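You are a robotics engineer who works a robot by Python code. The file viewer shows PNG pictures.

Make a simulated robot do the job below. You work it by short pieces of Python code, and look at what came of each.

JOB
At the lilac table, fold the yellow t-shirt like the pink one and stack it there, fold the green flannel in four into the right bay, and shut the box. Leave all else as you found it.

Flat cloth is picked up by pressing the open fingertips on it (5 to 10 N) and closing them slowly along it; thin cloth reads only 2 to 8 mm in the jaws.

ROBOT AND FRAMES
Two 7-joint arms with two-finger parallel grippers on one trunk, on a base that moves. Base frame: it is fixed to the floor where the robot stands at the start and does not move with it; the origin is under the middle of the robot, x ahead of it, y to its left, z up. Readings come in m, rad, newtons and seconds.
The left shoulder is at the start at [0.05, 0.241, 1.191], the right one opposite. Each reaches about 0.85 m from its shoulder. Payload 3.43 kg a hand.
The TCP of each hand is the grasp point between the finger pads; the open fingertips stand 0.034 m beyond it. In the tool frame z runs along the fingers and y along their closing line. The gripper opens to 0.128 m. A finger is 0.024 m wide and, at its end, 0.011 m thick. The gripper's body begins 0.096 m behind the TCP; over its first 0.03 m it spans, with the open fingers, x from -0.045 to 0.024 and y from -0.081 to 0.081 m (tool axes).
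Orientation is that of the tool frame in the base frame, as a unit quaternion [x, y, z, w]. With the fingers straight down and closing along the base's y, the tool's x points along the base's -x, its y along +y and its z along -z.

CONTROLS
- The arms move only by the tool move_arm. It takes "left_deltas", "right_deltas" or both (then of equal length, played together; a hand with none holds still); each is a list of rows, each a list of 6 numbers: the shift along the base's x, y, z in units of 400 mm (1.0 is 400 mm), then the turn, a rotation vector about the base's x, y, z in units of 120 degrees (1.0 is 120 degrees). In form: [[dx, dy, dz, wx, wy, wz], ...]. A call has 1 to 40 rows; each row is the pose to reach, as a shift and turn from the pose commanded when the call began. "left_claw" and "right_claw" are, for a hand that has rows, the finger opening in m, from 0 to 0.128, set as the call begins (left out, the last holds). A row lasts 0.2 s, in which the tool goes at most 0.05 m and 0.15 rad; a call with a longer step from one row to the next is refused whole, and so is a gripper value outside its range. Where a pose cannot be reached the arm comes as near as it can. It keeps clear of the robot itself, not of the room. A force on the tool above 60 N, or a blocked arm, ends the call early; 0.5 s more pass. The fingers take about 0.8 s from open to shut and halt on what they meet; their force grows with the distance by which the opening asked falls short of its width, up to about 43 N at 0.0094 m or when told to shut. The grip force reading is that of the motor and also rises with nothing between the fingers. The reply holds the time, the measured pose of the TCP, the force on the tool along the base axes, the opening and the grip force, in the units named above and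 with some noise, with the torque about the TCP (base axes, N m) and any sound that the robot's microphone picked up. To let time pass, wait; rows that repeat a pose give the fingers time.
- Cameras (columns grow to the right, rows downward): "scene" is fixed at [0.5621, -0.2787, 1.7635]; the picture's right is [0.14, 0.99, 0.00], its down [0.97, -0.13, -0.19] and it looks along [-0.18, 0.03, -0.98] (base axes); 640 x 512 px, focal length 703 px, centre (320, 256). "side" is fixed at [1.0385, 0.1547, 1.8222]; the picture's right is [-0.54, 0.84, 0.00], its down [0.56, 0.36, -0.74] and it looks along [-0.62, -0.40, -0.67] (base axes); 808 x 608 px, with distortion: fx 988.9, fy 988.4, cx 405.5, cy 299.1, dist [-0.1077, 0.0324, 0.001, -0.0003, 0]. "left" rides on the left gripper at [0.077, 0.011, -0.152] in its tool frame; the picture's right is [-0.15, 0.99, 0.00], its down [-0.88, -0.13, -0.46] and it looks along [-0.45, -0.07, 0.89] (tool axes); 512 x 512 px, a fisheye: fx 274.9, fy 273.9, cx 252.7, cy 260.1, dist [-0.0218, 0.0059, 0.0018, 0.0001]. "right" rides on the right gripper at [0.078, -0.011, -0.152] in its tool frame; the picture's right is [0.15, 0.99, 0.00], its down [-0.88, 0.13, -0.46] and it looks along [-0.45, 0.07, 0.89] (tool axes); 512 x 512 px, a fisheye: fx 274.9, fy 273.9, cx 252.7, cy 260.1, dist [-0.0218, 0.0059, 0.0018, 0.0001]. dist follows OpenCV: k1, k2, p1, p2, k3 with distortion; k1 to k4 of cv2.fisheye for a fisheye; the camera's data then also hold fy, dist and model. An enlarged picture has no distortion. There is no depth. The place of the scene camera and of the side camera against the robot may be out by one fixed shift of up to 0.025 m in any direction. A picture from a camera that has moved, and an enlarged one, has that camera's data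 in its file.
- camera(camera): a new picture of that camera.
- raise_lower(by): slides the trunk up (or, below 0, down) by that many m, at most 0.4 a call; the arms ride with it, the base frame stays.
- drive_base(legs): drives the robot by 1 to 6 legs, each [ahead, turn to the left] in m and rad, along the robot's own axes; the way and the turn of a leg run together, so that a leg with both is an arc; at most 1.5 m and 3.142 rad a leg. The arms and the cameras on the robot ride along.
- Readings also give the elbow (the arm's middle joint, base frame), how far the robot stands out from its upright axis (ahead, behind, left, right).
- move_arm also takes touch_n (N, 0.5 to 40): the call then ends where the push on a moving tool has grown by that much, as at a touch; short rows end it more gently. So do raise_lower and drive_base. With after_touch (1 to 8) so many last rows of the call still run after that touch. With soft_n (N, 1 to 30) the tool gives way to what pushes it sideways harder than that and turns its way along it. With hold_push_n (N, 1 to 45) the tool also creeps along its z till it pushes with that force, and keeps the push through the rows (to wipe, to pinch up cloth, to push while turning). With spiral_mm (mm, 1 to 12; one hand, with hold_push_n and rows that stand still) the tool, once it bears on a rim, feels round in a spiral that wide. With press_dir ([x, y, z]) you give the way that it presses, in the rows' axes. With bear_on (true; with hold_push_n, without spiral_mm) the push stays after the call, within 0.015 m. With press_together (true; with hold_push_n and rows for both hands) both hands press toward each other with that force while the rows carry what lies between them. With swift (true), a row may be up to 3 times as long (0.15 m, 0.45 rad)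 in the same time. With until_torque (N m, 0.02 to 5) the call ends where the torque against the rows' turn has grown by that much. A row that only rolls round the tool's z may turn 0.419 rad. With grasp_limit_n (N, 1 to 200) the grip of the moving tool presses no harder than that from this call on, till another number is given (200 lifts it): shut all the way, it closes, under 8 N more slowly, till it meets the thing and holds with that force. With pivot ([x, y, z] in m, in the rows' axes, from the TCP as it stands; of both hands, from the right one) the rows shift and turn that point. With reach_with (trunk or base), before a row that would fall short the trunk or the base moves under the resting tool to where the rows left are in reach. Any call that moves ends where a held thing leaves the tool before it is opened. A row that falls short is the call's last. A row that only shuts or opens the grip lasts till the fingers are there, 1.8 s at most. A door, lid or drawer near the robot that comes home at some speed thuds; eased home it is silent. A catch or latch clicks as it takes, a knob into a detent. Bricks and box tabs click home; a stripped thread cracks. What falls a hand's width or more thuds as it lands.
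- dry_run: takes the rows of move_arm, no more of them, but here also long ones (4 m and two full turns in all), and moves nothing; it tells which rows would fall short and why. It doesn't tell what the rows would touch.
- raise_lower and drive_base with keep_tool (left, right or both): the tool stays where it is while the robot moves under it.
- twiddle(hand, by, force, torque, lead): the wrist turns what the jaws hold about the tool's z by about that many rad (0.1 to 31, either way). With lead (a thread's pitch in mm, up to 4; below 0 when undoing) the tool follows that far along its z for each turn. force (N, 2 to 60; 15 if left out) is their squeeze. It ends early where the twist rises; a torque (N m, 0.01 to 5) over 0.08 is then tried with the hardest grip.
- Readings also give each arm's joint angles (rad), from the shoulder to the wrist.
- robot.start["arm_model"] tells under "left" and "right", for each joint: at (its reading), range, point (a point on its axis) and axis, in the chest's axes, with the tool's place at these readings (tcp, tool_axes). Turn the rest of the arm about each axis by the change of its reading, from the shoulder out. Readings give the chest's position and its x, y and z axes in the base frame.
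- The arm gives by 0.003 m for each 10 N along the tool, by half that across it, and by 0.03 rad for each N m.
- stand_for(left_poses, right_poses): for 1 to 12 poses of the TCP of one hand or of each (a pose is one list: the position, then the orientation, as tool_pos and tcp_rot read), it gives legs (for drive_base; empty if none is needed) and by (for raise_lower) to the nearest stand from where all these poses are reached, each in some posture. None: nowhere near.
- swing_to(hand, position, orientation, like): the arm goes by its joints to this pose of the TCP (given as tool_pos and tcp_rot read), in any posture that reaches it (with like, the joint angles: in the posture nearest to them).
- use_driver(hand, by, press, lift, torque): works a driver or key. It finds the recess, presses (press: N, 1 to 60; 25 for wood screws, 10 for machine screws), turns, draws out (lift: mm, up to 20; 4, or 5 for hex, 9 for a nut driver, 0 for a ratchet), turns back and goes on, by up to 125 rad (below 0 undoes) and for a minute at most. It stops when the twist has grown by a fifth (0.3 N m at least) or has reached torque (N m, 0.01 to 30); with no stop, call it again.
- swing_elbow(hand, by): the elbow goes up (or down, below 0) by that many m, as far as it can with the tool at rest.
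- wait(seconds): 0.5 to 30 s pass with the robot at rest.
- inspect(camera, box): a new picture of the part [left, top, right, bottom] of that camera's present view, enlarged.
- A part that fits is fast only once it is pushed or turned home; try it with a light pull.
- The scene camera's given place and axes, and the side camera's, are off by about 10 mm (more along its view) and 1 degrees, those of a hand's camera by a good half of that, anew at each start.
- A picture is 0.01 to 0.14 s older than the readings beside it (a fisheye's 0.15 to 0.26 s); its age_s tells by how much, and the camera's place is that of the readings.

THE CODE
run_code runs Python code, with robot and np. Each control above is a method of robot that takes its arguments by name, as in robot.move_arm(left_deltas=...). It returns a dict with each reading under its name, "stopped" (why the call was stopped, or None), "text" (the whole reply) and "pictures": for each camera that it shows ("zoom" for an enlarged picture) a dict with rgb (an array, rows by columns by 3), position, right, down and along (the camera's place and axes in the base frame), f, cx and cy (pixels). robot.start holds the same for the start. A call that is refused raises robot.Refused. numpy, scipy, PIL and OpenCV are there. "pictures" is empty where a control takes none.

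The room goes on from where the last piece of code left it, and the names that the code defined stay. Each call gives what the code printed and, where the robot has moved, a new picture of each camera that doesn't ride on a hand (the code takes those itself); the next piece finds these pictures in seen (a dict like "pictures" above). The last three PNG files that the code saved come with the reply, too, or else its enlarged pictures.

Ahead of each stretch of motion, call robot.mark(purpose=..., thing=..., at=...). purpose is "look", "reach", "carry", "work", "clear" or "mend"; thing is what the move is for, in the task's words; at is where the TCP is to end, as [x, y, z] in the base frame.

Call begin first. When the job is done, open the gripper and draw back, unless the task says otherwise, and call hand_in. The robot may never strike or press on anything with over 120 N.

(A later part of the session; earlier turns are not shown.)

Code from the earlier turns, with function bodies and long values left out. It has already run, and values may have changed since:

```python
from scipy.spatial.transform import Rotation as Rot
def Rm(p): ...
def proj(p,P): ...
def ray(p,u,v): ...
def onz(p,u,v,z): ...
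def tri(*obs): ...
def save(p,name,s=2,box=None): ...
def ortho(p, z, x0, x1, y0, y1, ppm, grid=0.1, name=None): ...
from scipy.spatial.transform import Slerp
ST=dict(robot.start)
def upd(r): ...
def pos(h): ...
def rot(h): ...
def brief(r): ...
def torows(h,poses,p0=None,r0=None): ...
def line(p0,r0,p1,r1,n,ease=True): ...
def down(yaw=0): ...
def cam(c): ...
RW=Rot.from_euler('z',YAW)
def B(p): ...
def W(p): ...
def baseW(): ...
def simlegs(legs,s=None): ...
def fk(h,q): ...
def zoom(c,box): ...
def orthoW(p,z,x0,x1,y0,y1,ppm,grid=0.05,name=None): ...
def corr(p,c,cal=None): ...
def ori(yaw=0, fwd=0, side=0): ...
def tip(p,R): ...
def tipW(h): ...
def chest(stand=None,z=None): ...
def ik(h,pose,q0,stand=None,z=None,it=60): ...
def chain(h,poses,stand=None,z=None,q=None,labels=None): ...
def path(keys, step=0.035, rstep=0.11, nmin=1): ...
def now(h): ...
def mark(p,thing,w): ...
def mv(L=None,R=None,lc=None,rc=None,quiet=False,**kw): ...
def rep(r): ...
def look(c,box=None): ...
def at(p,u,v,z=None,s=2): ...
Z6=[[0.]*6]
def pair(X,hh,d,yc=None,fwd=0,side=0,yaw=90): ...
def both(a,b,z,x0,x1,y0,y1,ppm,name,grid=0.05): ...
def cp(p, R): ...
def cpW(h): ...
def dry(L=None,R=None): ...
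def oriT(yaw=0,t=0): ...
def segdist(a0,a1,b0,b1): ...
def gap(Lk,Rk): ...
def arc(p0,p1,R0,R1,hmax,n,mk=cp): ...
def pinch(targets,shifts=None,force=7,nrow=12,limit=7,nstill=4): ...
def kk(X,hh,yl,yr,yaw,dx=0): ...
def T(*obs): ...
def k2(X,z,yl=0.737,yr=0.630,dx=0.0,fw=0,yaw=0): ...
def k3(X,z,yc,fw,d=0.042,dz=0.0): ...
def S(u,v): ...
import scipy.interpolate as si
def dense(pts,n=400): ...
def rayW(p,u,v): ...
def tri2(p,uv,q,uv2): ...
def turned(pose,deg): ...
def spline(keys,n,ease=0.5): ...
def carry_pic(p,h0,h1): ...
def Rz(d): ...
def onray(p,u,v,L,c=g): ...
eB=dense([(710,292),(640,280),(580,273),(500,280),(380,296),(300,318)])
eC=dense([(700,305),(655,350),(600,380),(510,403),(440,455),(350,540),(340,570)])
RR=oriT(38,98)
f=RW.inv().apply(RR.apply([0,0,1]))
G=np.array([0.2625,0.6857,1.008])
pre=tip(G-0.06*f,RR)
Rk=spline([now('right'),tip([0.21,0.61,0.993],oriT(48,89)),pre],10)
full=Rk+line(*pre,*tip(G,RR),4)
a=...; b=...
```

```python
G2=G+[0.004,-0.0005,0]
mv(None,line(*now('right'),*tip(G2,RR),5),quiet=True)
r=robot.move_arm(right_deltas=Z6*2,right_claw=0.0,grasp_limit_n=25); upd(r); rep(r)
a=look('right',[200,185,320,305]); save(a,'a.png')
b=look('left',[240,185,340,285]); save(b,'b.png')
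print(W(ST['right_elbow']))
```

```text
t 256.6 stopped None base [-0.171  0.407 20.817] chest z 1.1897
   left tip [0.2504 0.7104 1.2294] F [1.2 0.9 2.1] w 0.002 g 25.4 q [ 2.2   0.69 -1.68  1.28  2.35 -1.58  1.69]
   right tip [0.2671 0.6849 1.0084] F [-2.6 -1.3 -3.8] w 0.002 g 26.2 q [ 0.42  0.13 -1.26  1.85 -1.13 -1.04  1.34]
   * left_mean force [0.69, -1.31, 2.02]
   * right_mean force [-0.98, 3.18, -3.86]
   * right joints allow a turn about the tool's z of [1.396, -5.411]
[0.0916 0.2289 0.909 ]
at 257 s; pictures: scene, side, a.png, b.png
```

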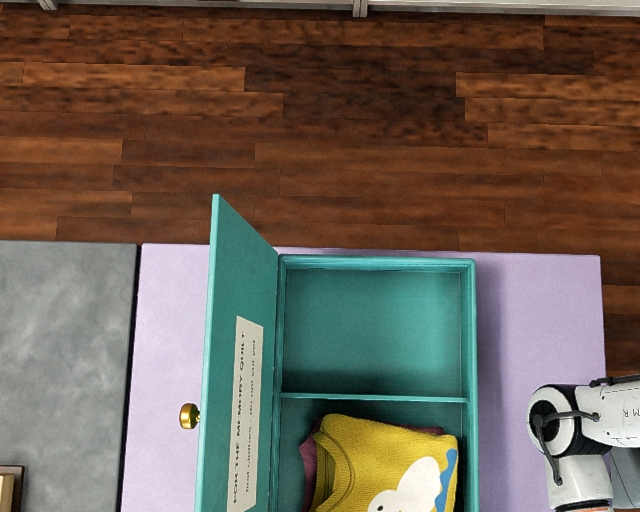

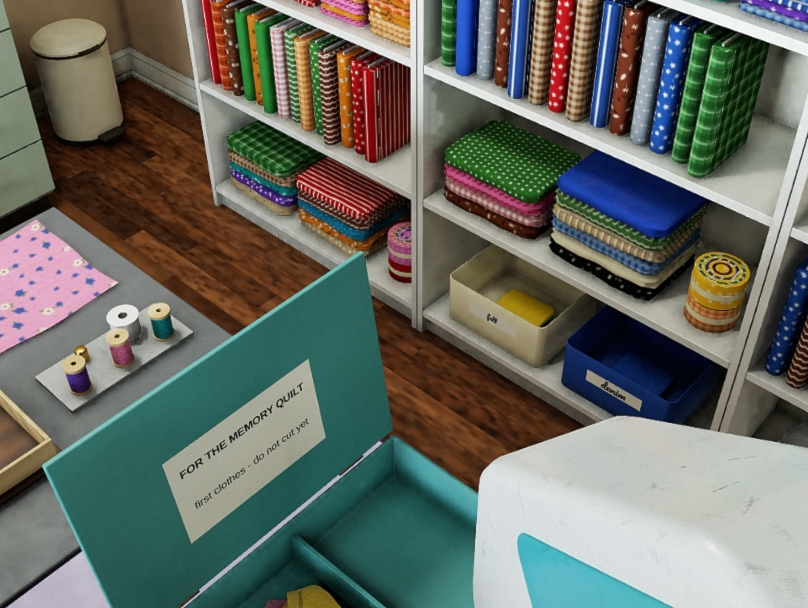

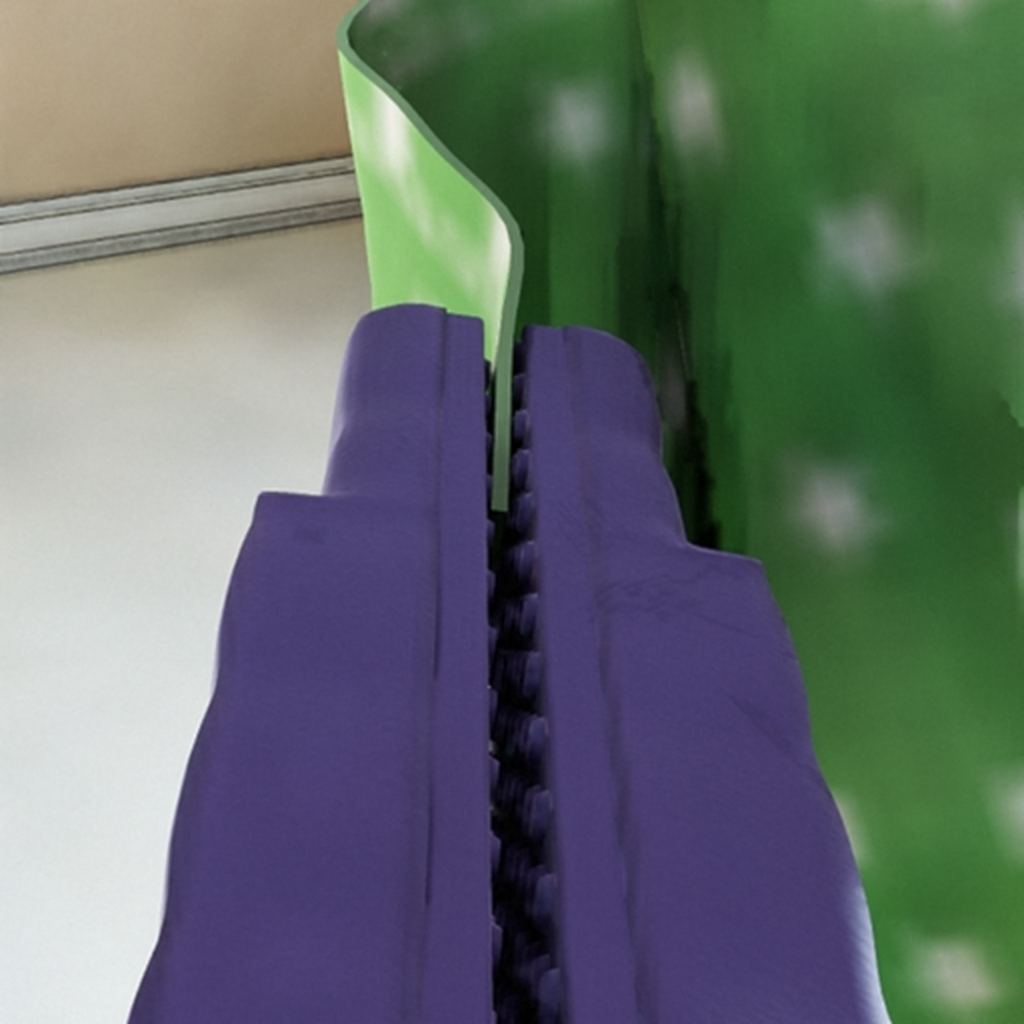

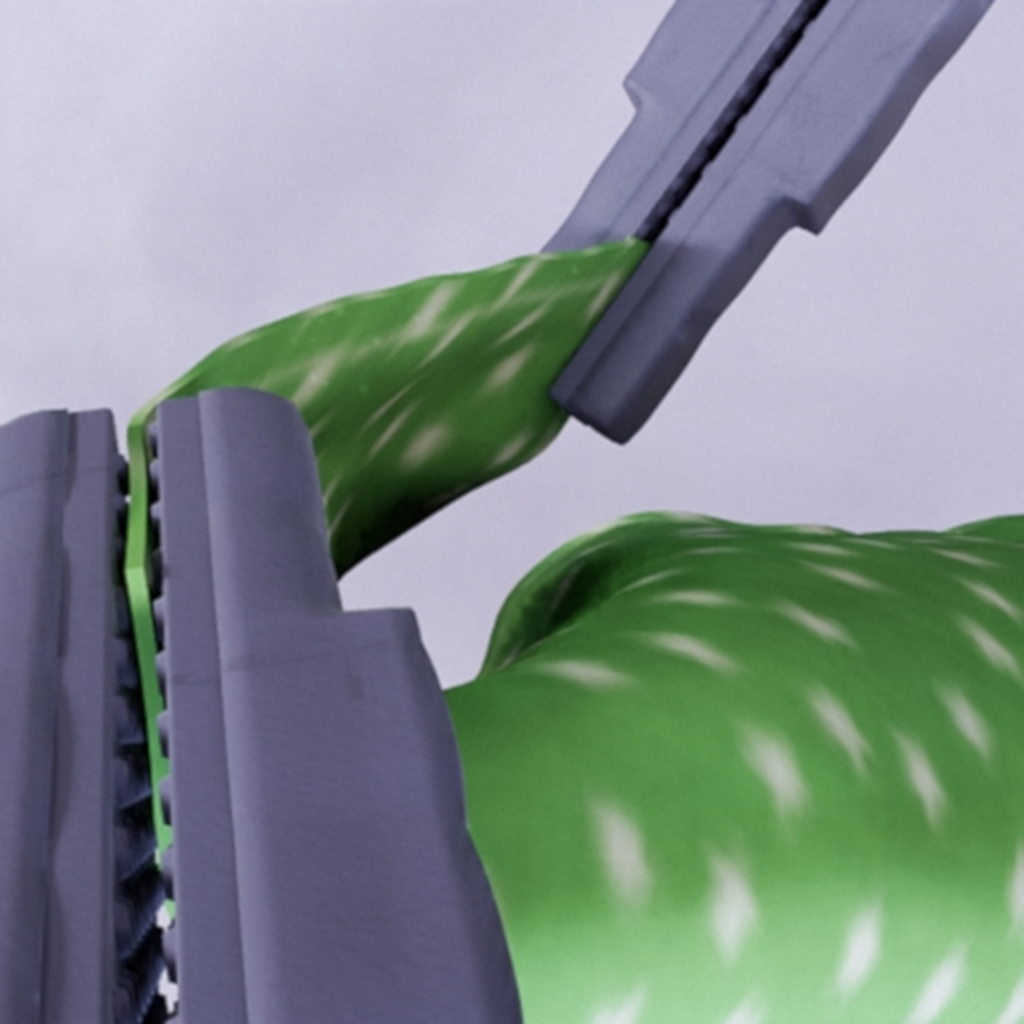

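```python
def tipd(a,b): return float(np.linalg.norm(a[0]+a[1].apply([0,0,.034])-b[0]-b[1].apply([0,0,.034])))
Lt=tip([0.15,0.737,1.095],ori(90,0,-45)); Rt=tip([0.15,0.518,1.085],ori(90,0,15))
Lm=tip([0.205,0.745,1.17],ori(82,8,-37)); Rm_=tip([0.215,0.585,1.04],oriT(66,55))
Lk=spline([now('left'),Lm,Lt],26,ease=0.7); Rk=spline([now('right'),Rm_,Rt],26,ease=0.7)
print(np.round(gap(Lk,Rk),2)); print([round(tipd(a,b),3) for a,b in zip(Lk,Rk)])
chain('right',Rk[1::4]); chain('left',Lk[5::10])
dry(Lk,Rk)
```

```text
[0.26 0.26 0.26 0.25 0.25 0.25 0.25 0.25 0.25 0.25 0.25 0.25 0.24 0.24 0.24 0.24 0.24 0.24 0.24 0.24 0.25 0.25 0.25 0.25 0.25 0.25]
[0.222, 0.22, 0.217, 0.215, 0.213, 0.211, 0.209, 0.207, 0.206, 0.206, 0.205, 0.204, 0.203, 0.202, 0.202, 0.202, 0.203, 0.204, 0.206, 0.208, 0.21, 0.213, 0.215, 0.217, 0.218, 0.219]
r 0 [ 0.41  0.16 -1.24  1.93 -1.03 -1.03  1.25] err 0.000 elbow [0.09 0.22 0.91]
r 1 [ 0.44  0.28 -1.18  2.17 -0.63 -1.08  0.96] err 0.000 elbow [0.11 0.19 0.92]
r 2 [ 0.61  0.4  -1.05  2.4  -0.02 -1.3   0.73] err 0.000 elbow [0.16 0.16 0.96]
r 3 [ 0.96  0.53 -0.95  2.45  0.72 -1.46  0.73] err 0.000 elbow [0.23 0.15 1.04]
r 4 [ 1.45  0.6  -1.1   2.32  1.33 -1.47  0.68] err 0.000 elbow [0.27 0.15 1.17]
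r 5 [ 1.78  0.56 -1.28  2.16  1.73 -1.46  0.52] err 0.000 elbow [0.26 0.16 1.25]
r 6 [ 1.94  0.5  -1.4   2.06  1.92 -1.47  0.41] err 0.000 elbow [0.25 0.17 1.29]
l 0 [ 2.03  0.76 -1.48  1.31  2.26 -1.66  1.76] err 0.000 elbow [-0.08  0.91  1.3 ]
l 1 [ 1.81  0.94 -1.4   1.44  2.33 -1.67  1.85] err 0.000 elbow [-0.11  0.94  1.24]
l 2 [ 1.62  1.04 -1.33  1.56  2.37 -1.66  1.88] err 0.000 elbow [-0.14  0.95  1.2 ]
dry: every row is in reach
at 257 s; pictures: scene, side
```

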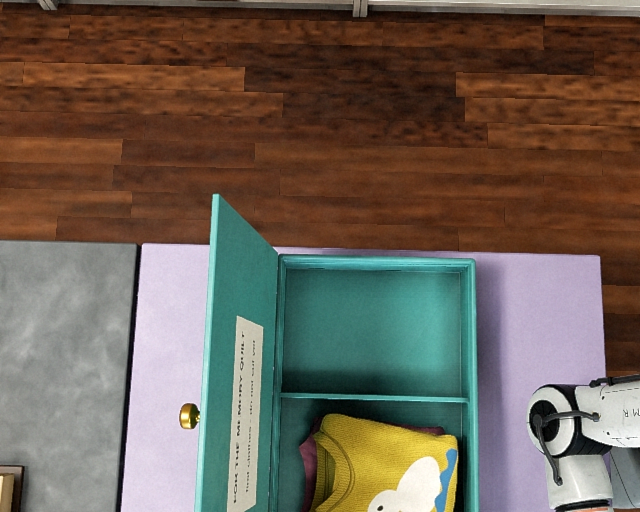

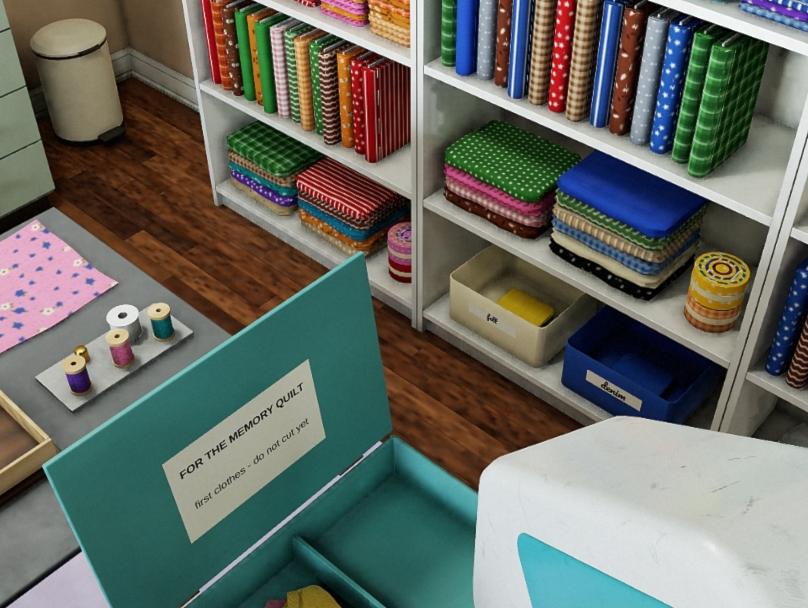

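```python
Rm_=tip([0.215,0.585,1.06],oriT(66,55)); Lm=tip([0.205,0.755,1.18],ori(82,8,-37))
Lk=spline([now('left'),Lm,Lt],26,ease=0.7); Rk=spline([now('right'),Rm_,Rt],26,ease=0.7)
print(max(tipd(a,b) for a,b in zip(Lk,Rk)))
if dry(Lk,Rk):
    mark('work','green flannel',[0.15,0.518,1.085])
    mv(Lk,Rk)
    save(look('left'),'l.png'); save(look('right'),'r.png')
```

```text
0.2210400839422994
dry: every row is in reach
t 262.3 stopped None base [-0.171  0.407 20.817] chest z 1.1891
   left tip [0.1501 0.7356 1.0953] F [ 0.5 -0.1  1.9] w 0.002 g 26.2 q [ 1.96  1.04 -1.8   1.57  2.54 -1.54  1.75]
   right tip [0.1498 0.5186 1.0845] F [ 1.7  1.7 -0.5] w 0.002 g 26.9 q [ 1.66  0.41 -1.1   2.06  1.77 -1.74  0.49]
   * left joints allow a turn about the tool's z of [5.061, -1.396]
   * right joints allow a turn about the tool's z of [2.618, -3.491]
at 263 s; pictures: scene, side, l.png, r.png
```

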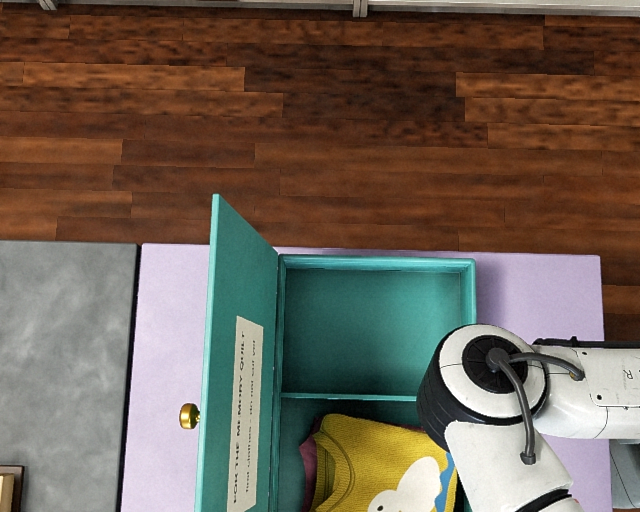

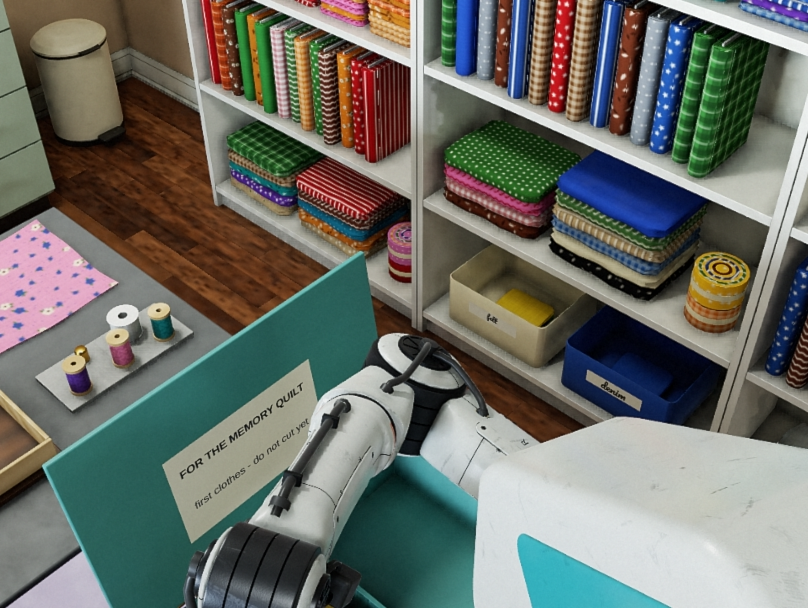

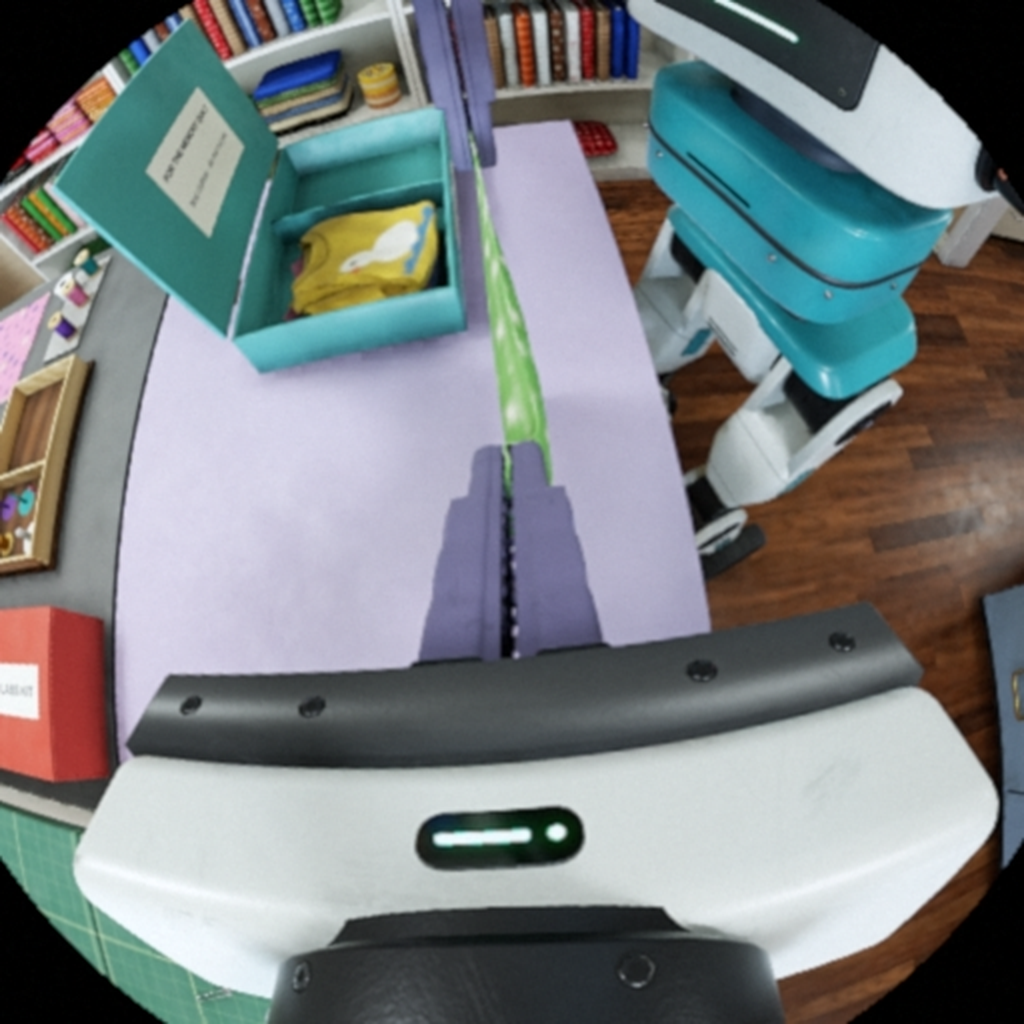

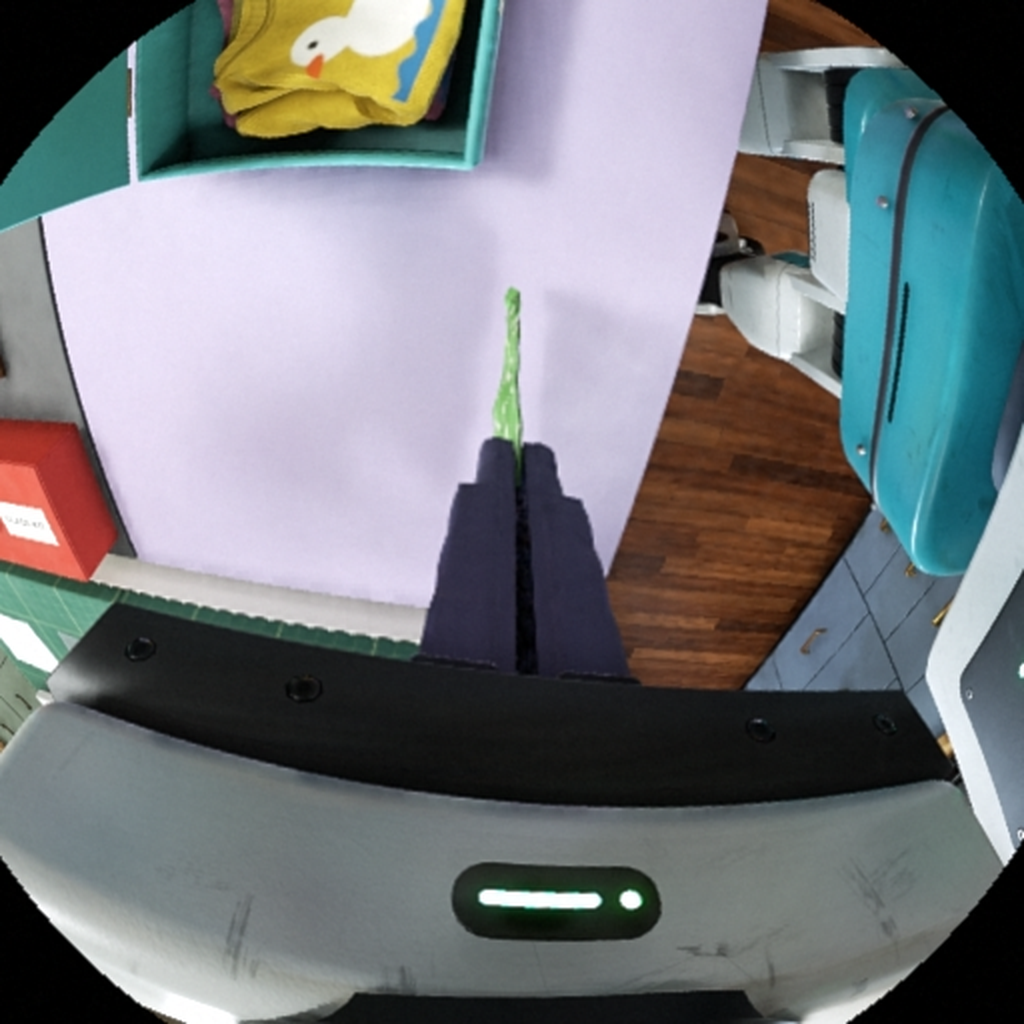

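```python
a=look('right',[215,130,305,230]); save(a,'a.png')
b=look('left',[170,50,340,255]); save(b,'b.png')
rr=look('right')
for z in (0.82,0.83,0.84,0.85,0.86): print(at(rr,512,288,z))
```

```text
[0.1579 0.5334 0.82  ]
[0.158  0.5304 0.83  ]
[0.1581 0.5274 0.84  ]
[0.1582 0.5244 0.85  ]
[0.1583 0.5213 0.86  ]
at 263 s; pictures: a.png, b.png
```

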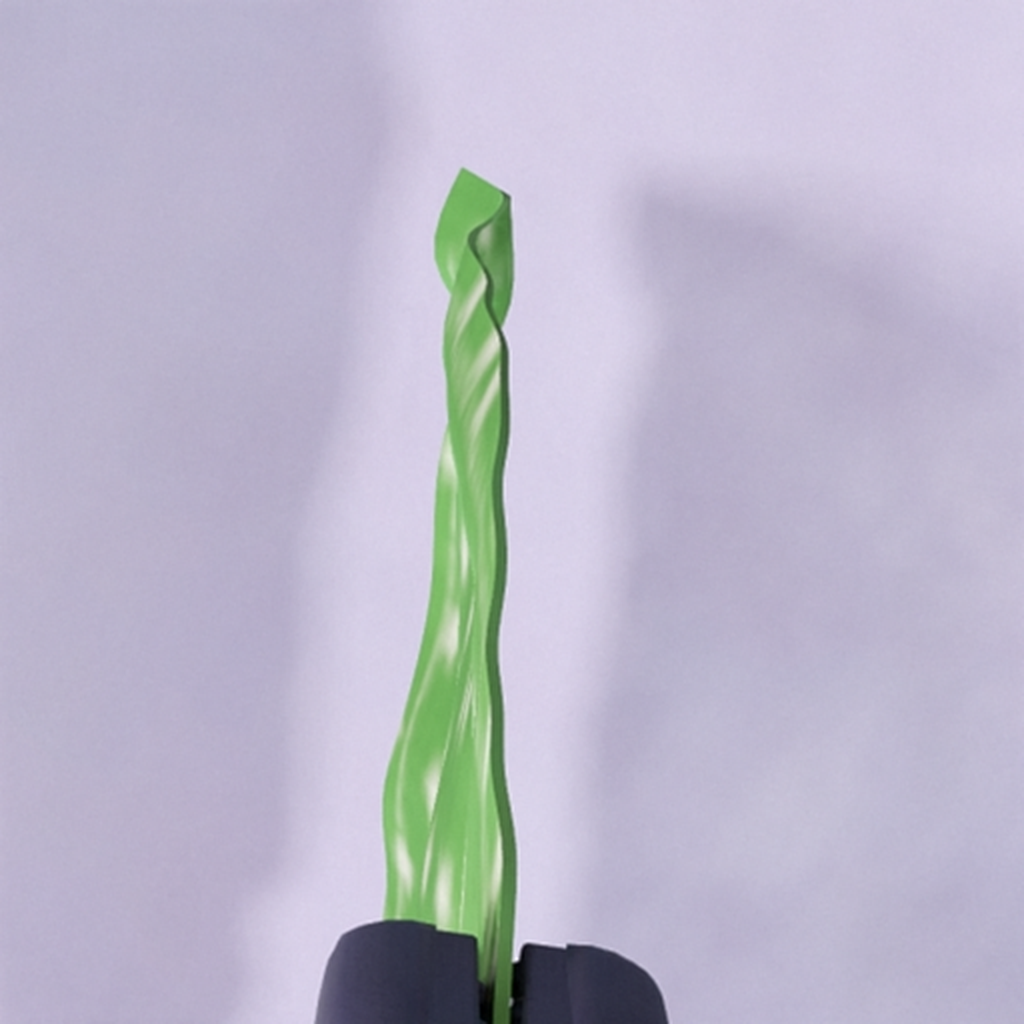

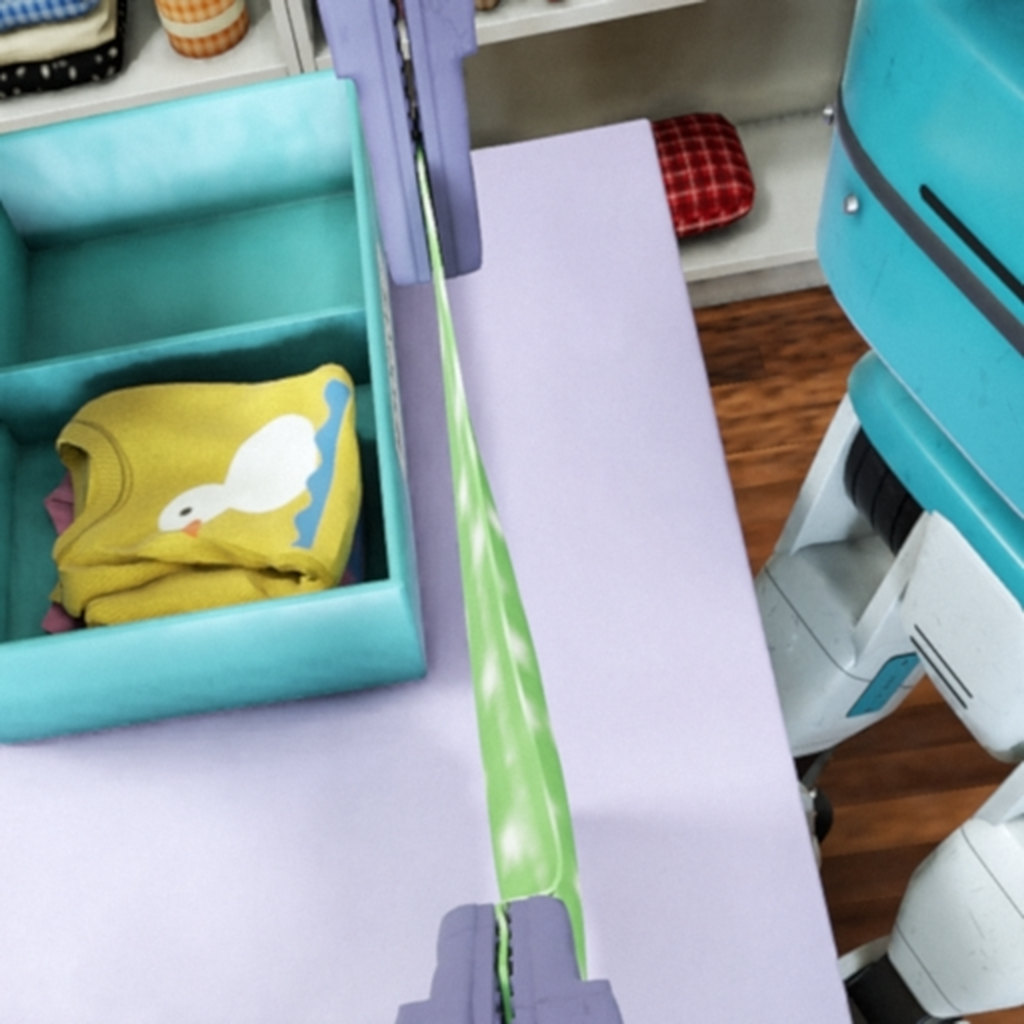

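```python
def pairL(x,z,fw,dy=0,s=-45): return tip([x,0.737+dy,z+0.012],ori(90,fw,s))
def pairR(x,z,fw,dy=0,s=15): return tip([x,0.518+dy,z],ori(90,fw,s))
keys=[(0.148,1.052,0),(0.185,1.022,2),(0.25,0.975,6),(0.32,0.925,12)]
Lk=spline([now('left')]+[pairL(*k) for k in keys],24,ease=0.5); Rk=spline([now('right')]+[pairR(*k) for k in keys],24,ease=0.5)
# same timing for both hands
def pathX(keys,n,ease=0.5):
    K=np.array(keys,float); d=np.r_[0,np.cumsum(np.linalg.norm(np.diff(K[:,:2],axis=0),axis=1))]
    f=si.PchipInterpolator(d,K); u=np.arange(1,n+1)/n; u=(1-ease)*u+ease*(0.5-0.5*np.cos(np.pi*u))
    return f(u*d[-1])
K=pathX([(0.15,1.084,0)]+keys,24)
Lk=[pairL(*k) for k in K]; Rk=[pairR(*k) for k in K]
chain('left',Lk[-1:]); chain('right',Rk[-1:])
if dry(Lk,Rk):
    mark('work','green flannel',[0.32,0.518,0.925])
    mv(Lk,Rk)
    l=look('left'); r_=look('right'); save(l,'l.png'); save(r_,'r.png')
    both(l,r_,0.80,0.05,0.45,0.44,0.84,1500,'o.png')
```

```text
l 0 [ 1.35  0.66 -1.36  1.04  2.17 -1.34  1.55] err 0.000 elbow [-0.04  0.91  1.14]
r 0 [ 1.44  0.59 -1.45  1.88  1.26 -1.41  0.11] err 0.000 elbow [0.27 0.15 1.16]
dry: every row is in reach
t 267.9 stopped None base [-0.171  0.407 20.817] chest z 1.19
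   left tip [0.3194 0.7371 0.9365] F [-0.6 -1.1  0.5] w 0.002 g 25.2 q [ 1.54  0.66 -1.76  1.03  2.49 -1.23  1.43]
   right tip [0.3195 0.5188 0.9249] F [-0.9  0.5 -0.3] w 0.002 g 26.7 q [ 1.36  0.58 -1.35  1.88  1.21 -1.47  0.08]
   * left joints allow a turn about the tool's z of [4.538, -1.745]
   * right joints allow a turn about the tool's z of [3.316, -3.142]
at 268 s; pictures: scene, side, l.png, r.png, o.png
```

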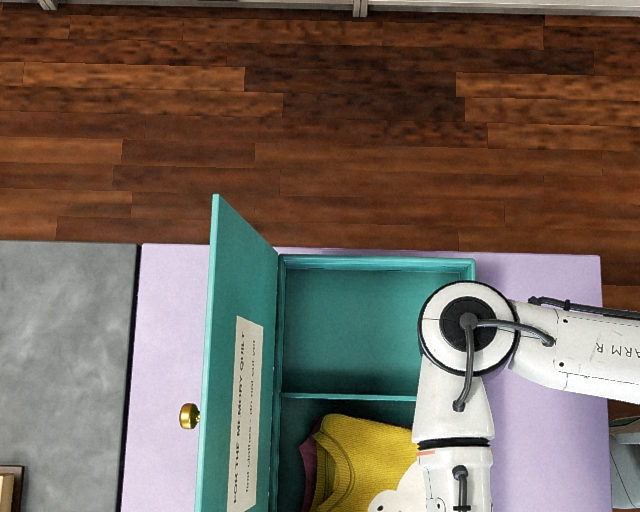

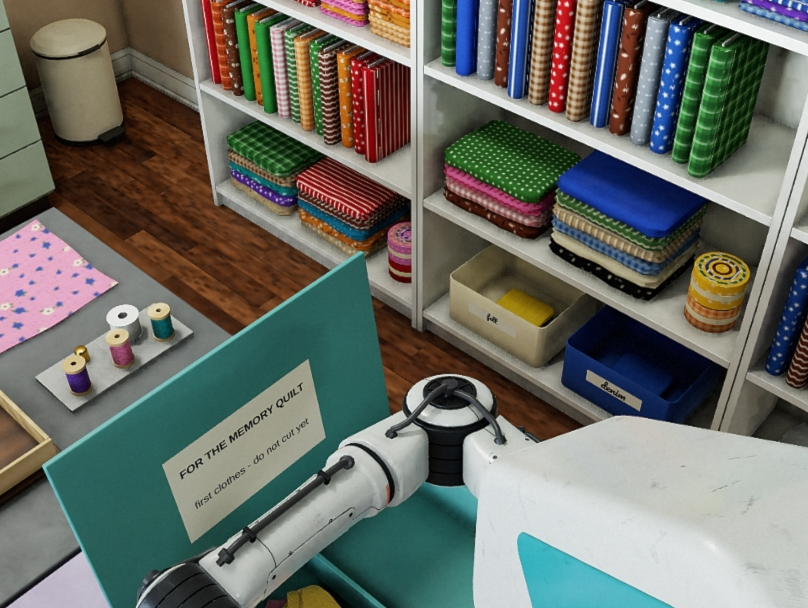

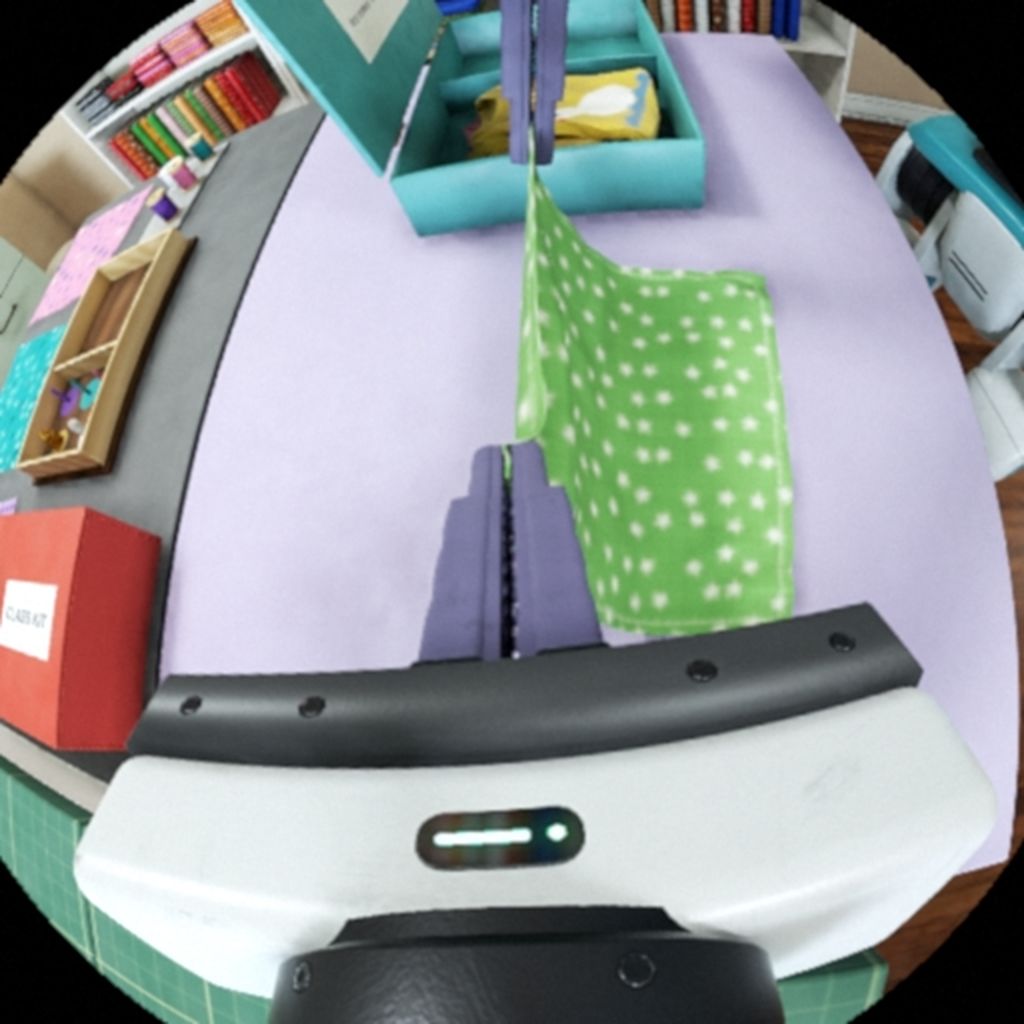

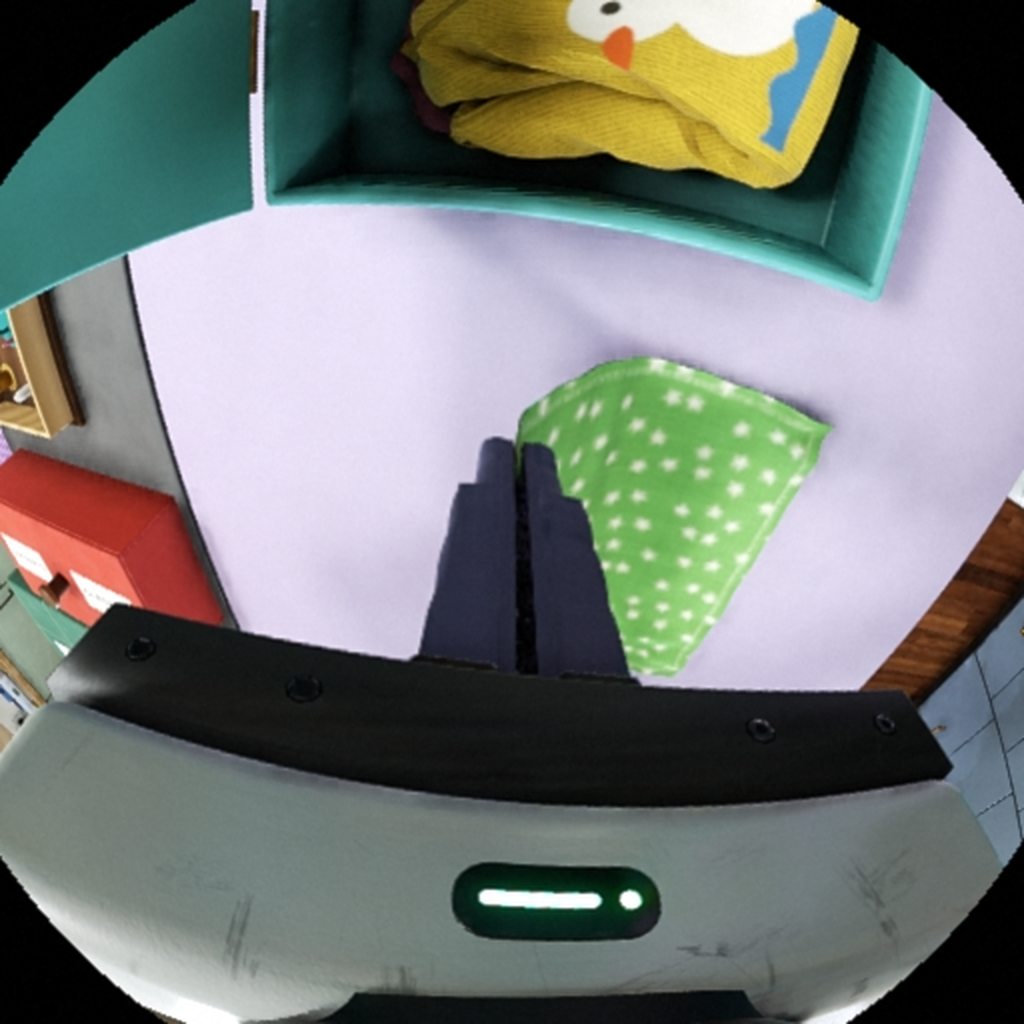

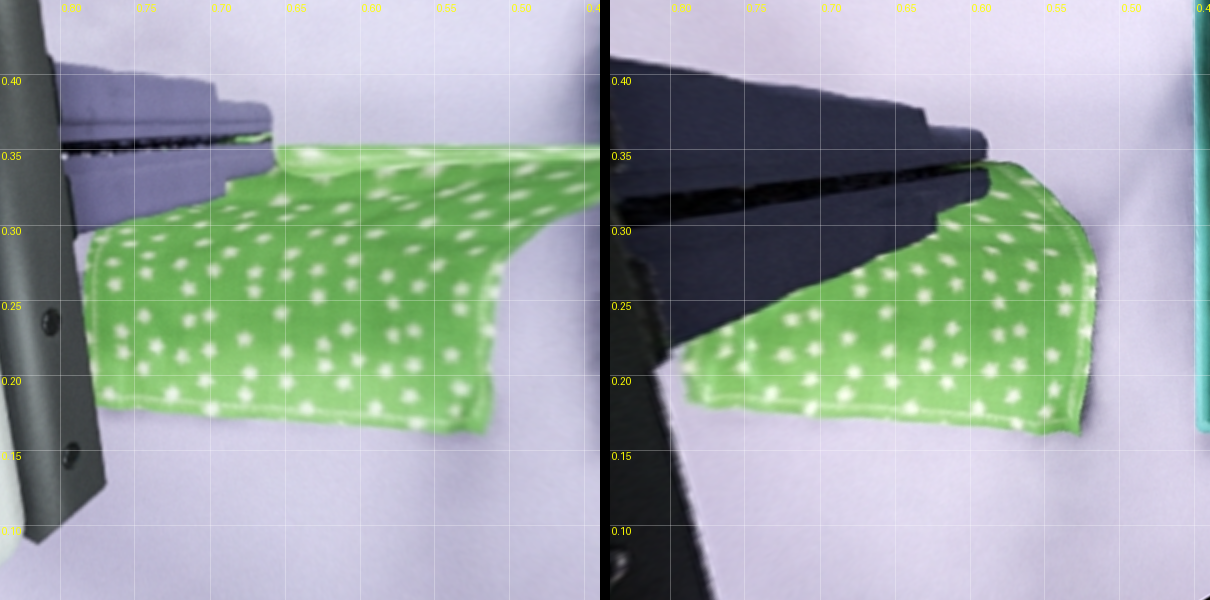

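```python
def Ry(d): return RW*Rot.from_euler('y',d,degrees=True)*RW.inv()
RLe=Rz(-3.5)*Ry(-25)*ori(90,0,-33); RRe=Rz(-3.5)*Ry(-27)*ori(90,0,15)
for R_ in (RLe,RRe): print(RW.inv().apply(R_.apply([0,0,1])).round(2),RW.inv().apply(R_.apply([0,1,0])).round(2))
def lowest(pose,op=0.03):
    pts=[[x,y,z] for x in(-0.045,0.024) for y in(-0.1,0.1) for z in(-0.096,-0.13)]
    fing=[[x,y*(op/2+0.011),0.034] for x in(-0.012,0.012) for y in(-1,1)]
    return round(min((pose[0]+pose[1].apply(p))[2] for p in pts),3), round(min((pose[0]+pose[1].apply(p))[2] for p in fing),3)
Le=tip([0.192,0.757,0.828],RLe); Re=tip([0.193,0.534,0.826],RRe)
print(lowest(Le),lowest(Re))
u=np.arange(1,19)/18; u=0.4*u+0.6*(0.5-0.5*np.cos(np.pi*u))
fx=si.PchipInterpolator([0,0.27,0.6,0.84,1],[[0,0],[0.31,0.08],[0.66,0.38],[0.89,0.73],[1,1]])
def sweep(h,end):
    p0=tipW(h); R0=rot(h); p1=W(end[0]+end[1].apply([0,0,0.034])); sl=Slerp([0,1],Rot.concatenate([R0,end[1]]))
    return [tip([p0[0]+(p1[0]-p0[0])*fx(s)[0],p0[1]+(p1[1]-p0[1])*s,p0[2]+(p1[2]-p0[2])*fx(s)[1]],sl(min(s,1))) for s in u]
Lk=sweep('left',Le); Rk=sweep('right',Re)
print(np.round(gap(Lk,Rk),2))
chain('left',Lk[-1:]); chain('right',Rk[-1:])
if dry(Lk,Rk):
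    mark('work','green flannel',[0.193,0.534,0.826])
    mv(Lk,Rk)
    l=look('left'); r_=look('right'); save(l,'l.png'); save(r_,'r.png')
    both(l,r_,0.803,0.08,0.38,0.48,0.83,2000,'o.png')
```

```text
[ 0.32 -0.57 -0.76] [-0.9   0.06 -0.42]
[ 0.45  0.23 -0.86] [-0.89  0.05 -0.45]
(np.float64(0.862), np.float64(0.811)) (np.float64(0.887), np.float64(0.811))
[0.25 0.25 0.25 0.25 0.25 0.25 0.25 0.25 0.25 0.25 0.25 0.25 0.25 0.25 0.25 0.25 0.25 0.25]
l 0 [ 1.2   1.13 -1.59  1.69  2.05 -0.84  1.25] err 0.000 elbow [-0.17  0.96  1.13]
r 0 [ 1.28  0.29 -1.82  2.17  0.63 -1.61  0.75] err 0.000 elbow [0.26 0.24 1.1 ]
dry: every row is in reach
t 272.4 stopped None base [-0.171  0.407 20.817] chest z 1.1906
   left tip [0.1921 0.7549 0.8288] F [-0.5 -2.2  1.8] w 0.002 g 26.3 q [ 1.38  1.12 -1.82  1.7   2.16 -0.77  1.19]
   right tip [0.194  0.534  0.8269] F [1.8 3.5 0.6] w 0.002 g 25.6 q [ 1.17  0.31 -1.73  2.17  0.57 -1.67  0.66]
   * left joints allow a turn about the tool's z of [4.189, -2.094]
   * right joints allow a turn about the tool's z of [3.316, -3.84]
at 272 s; pictures: scene, side, l.png, r.png, o.png
```

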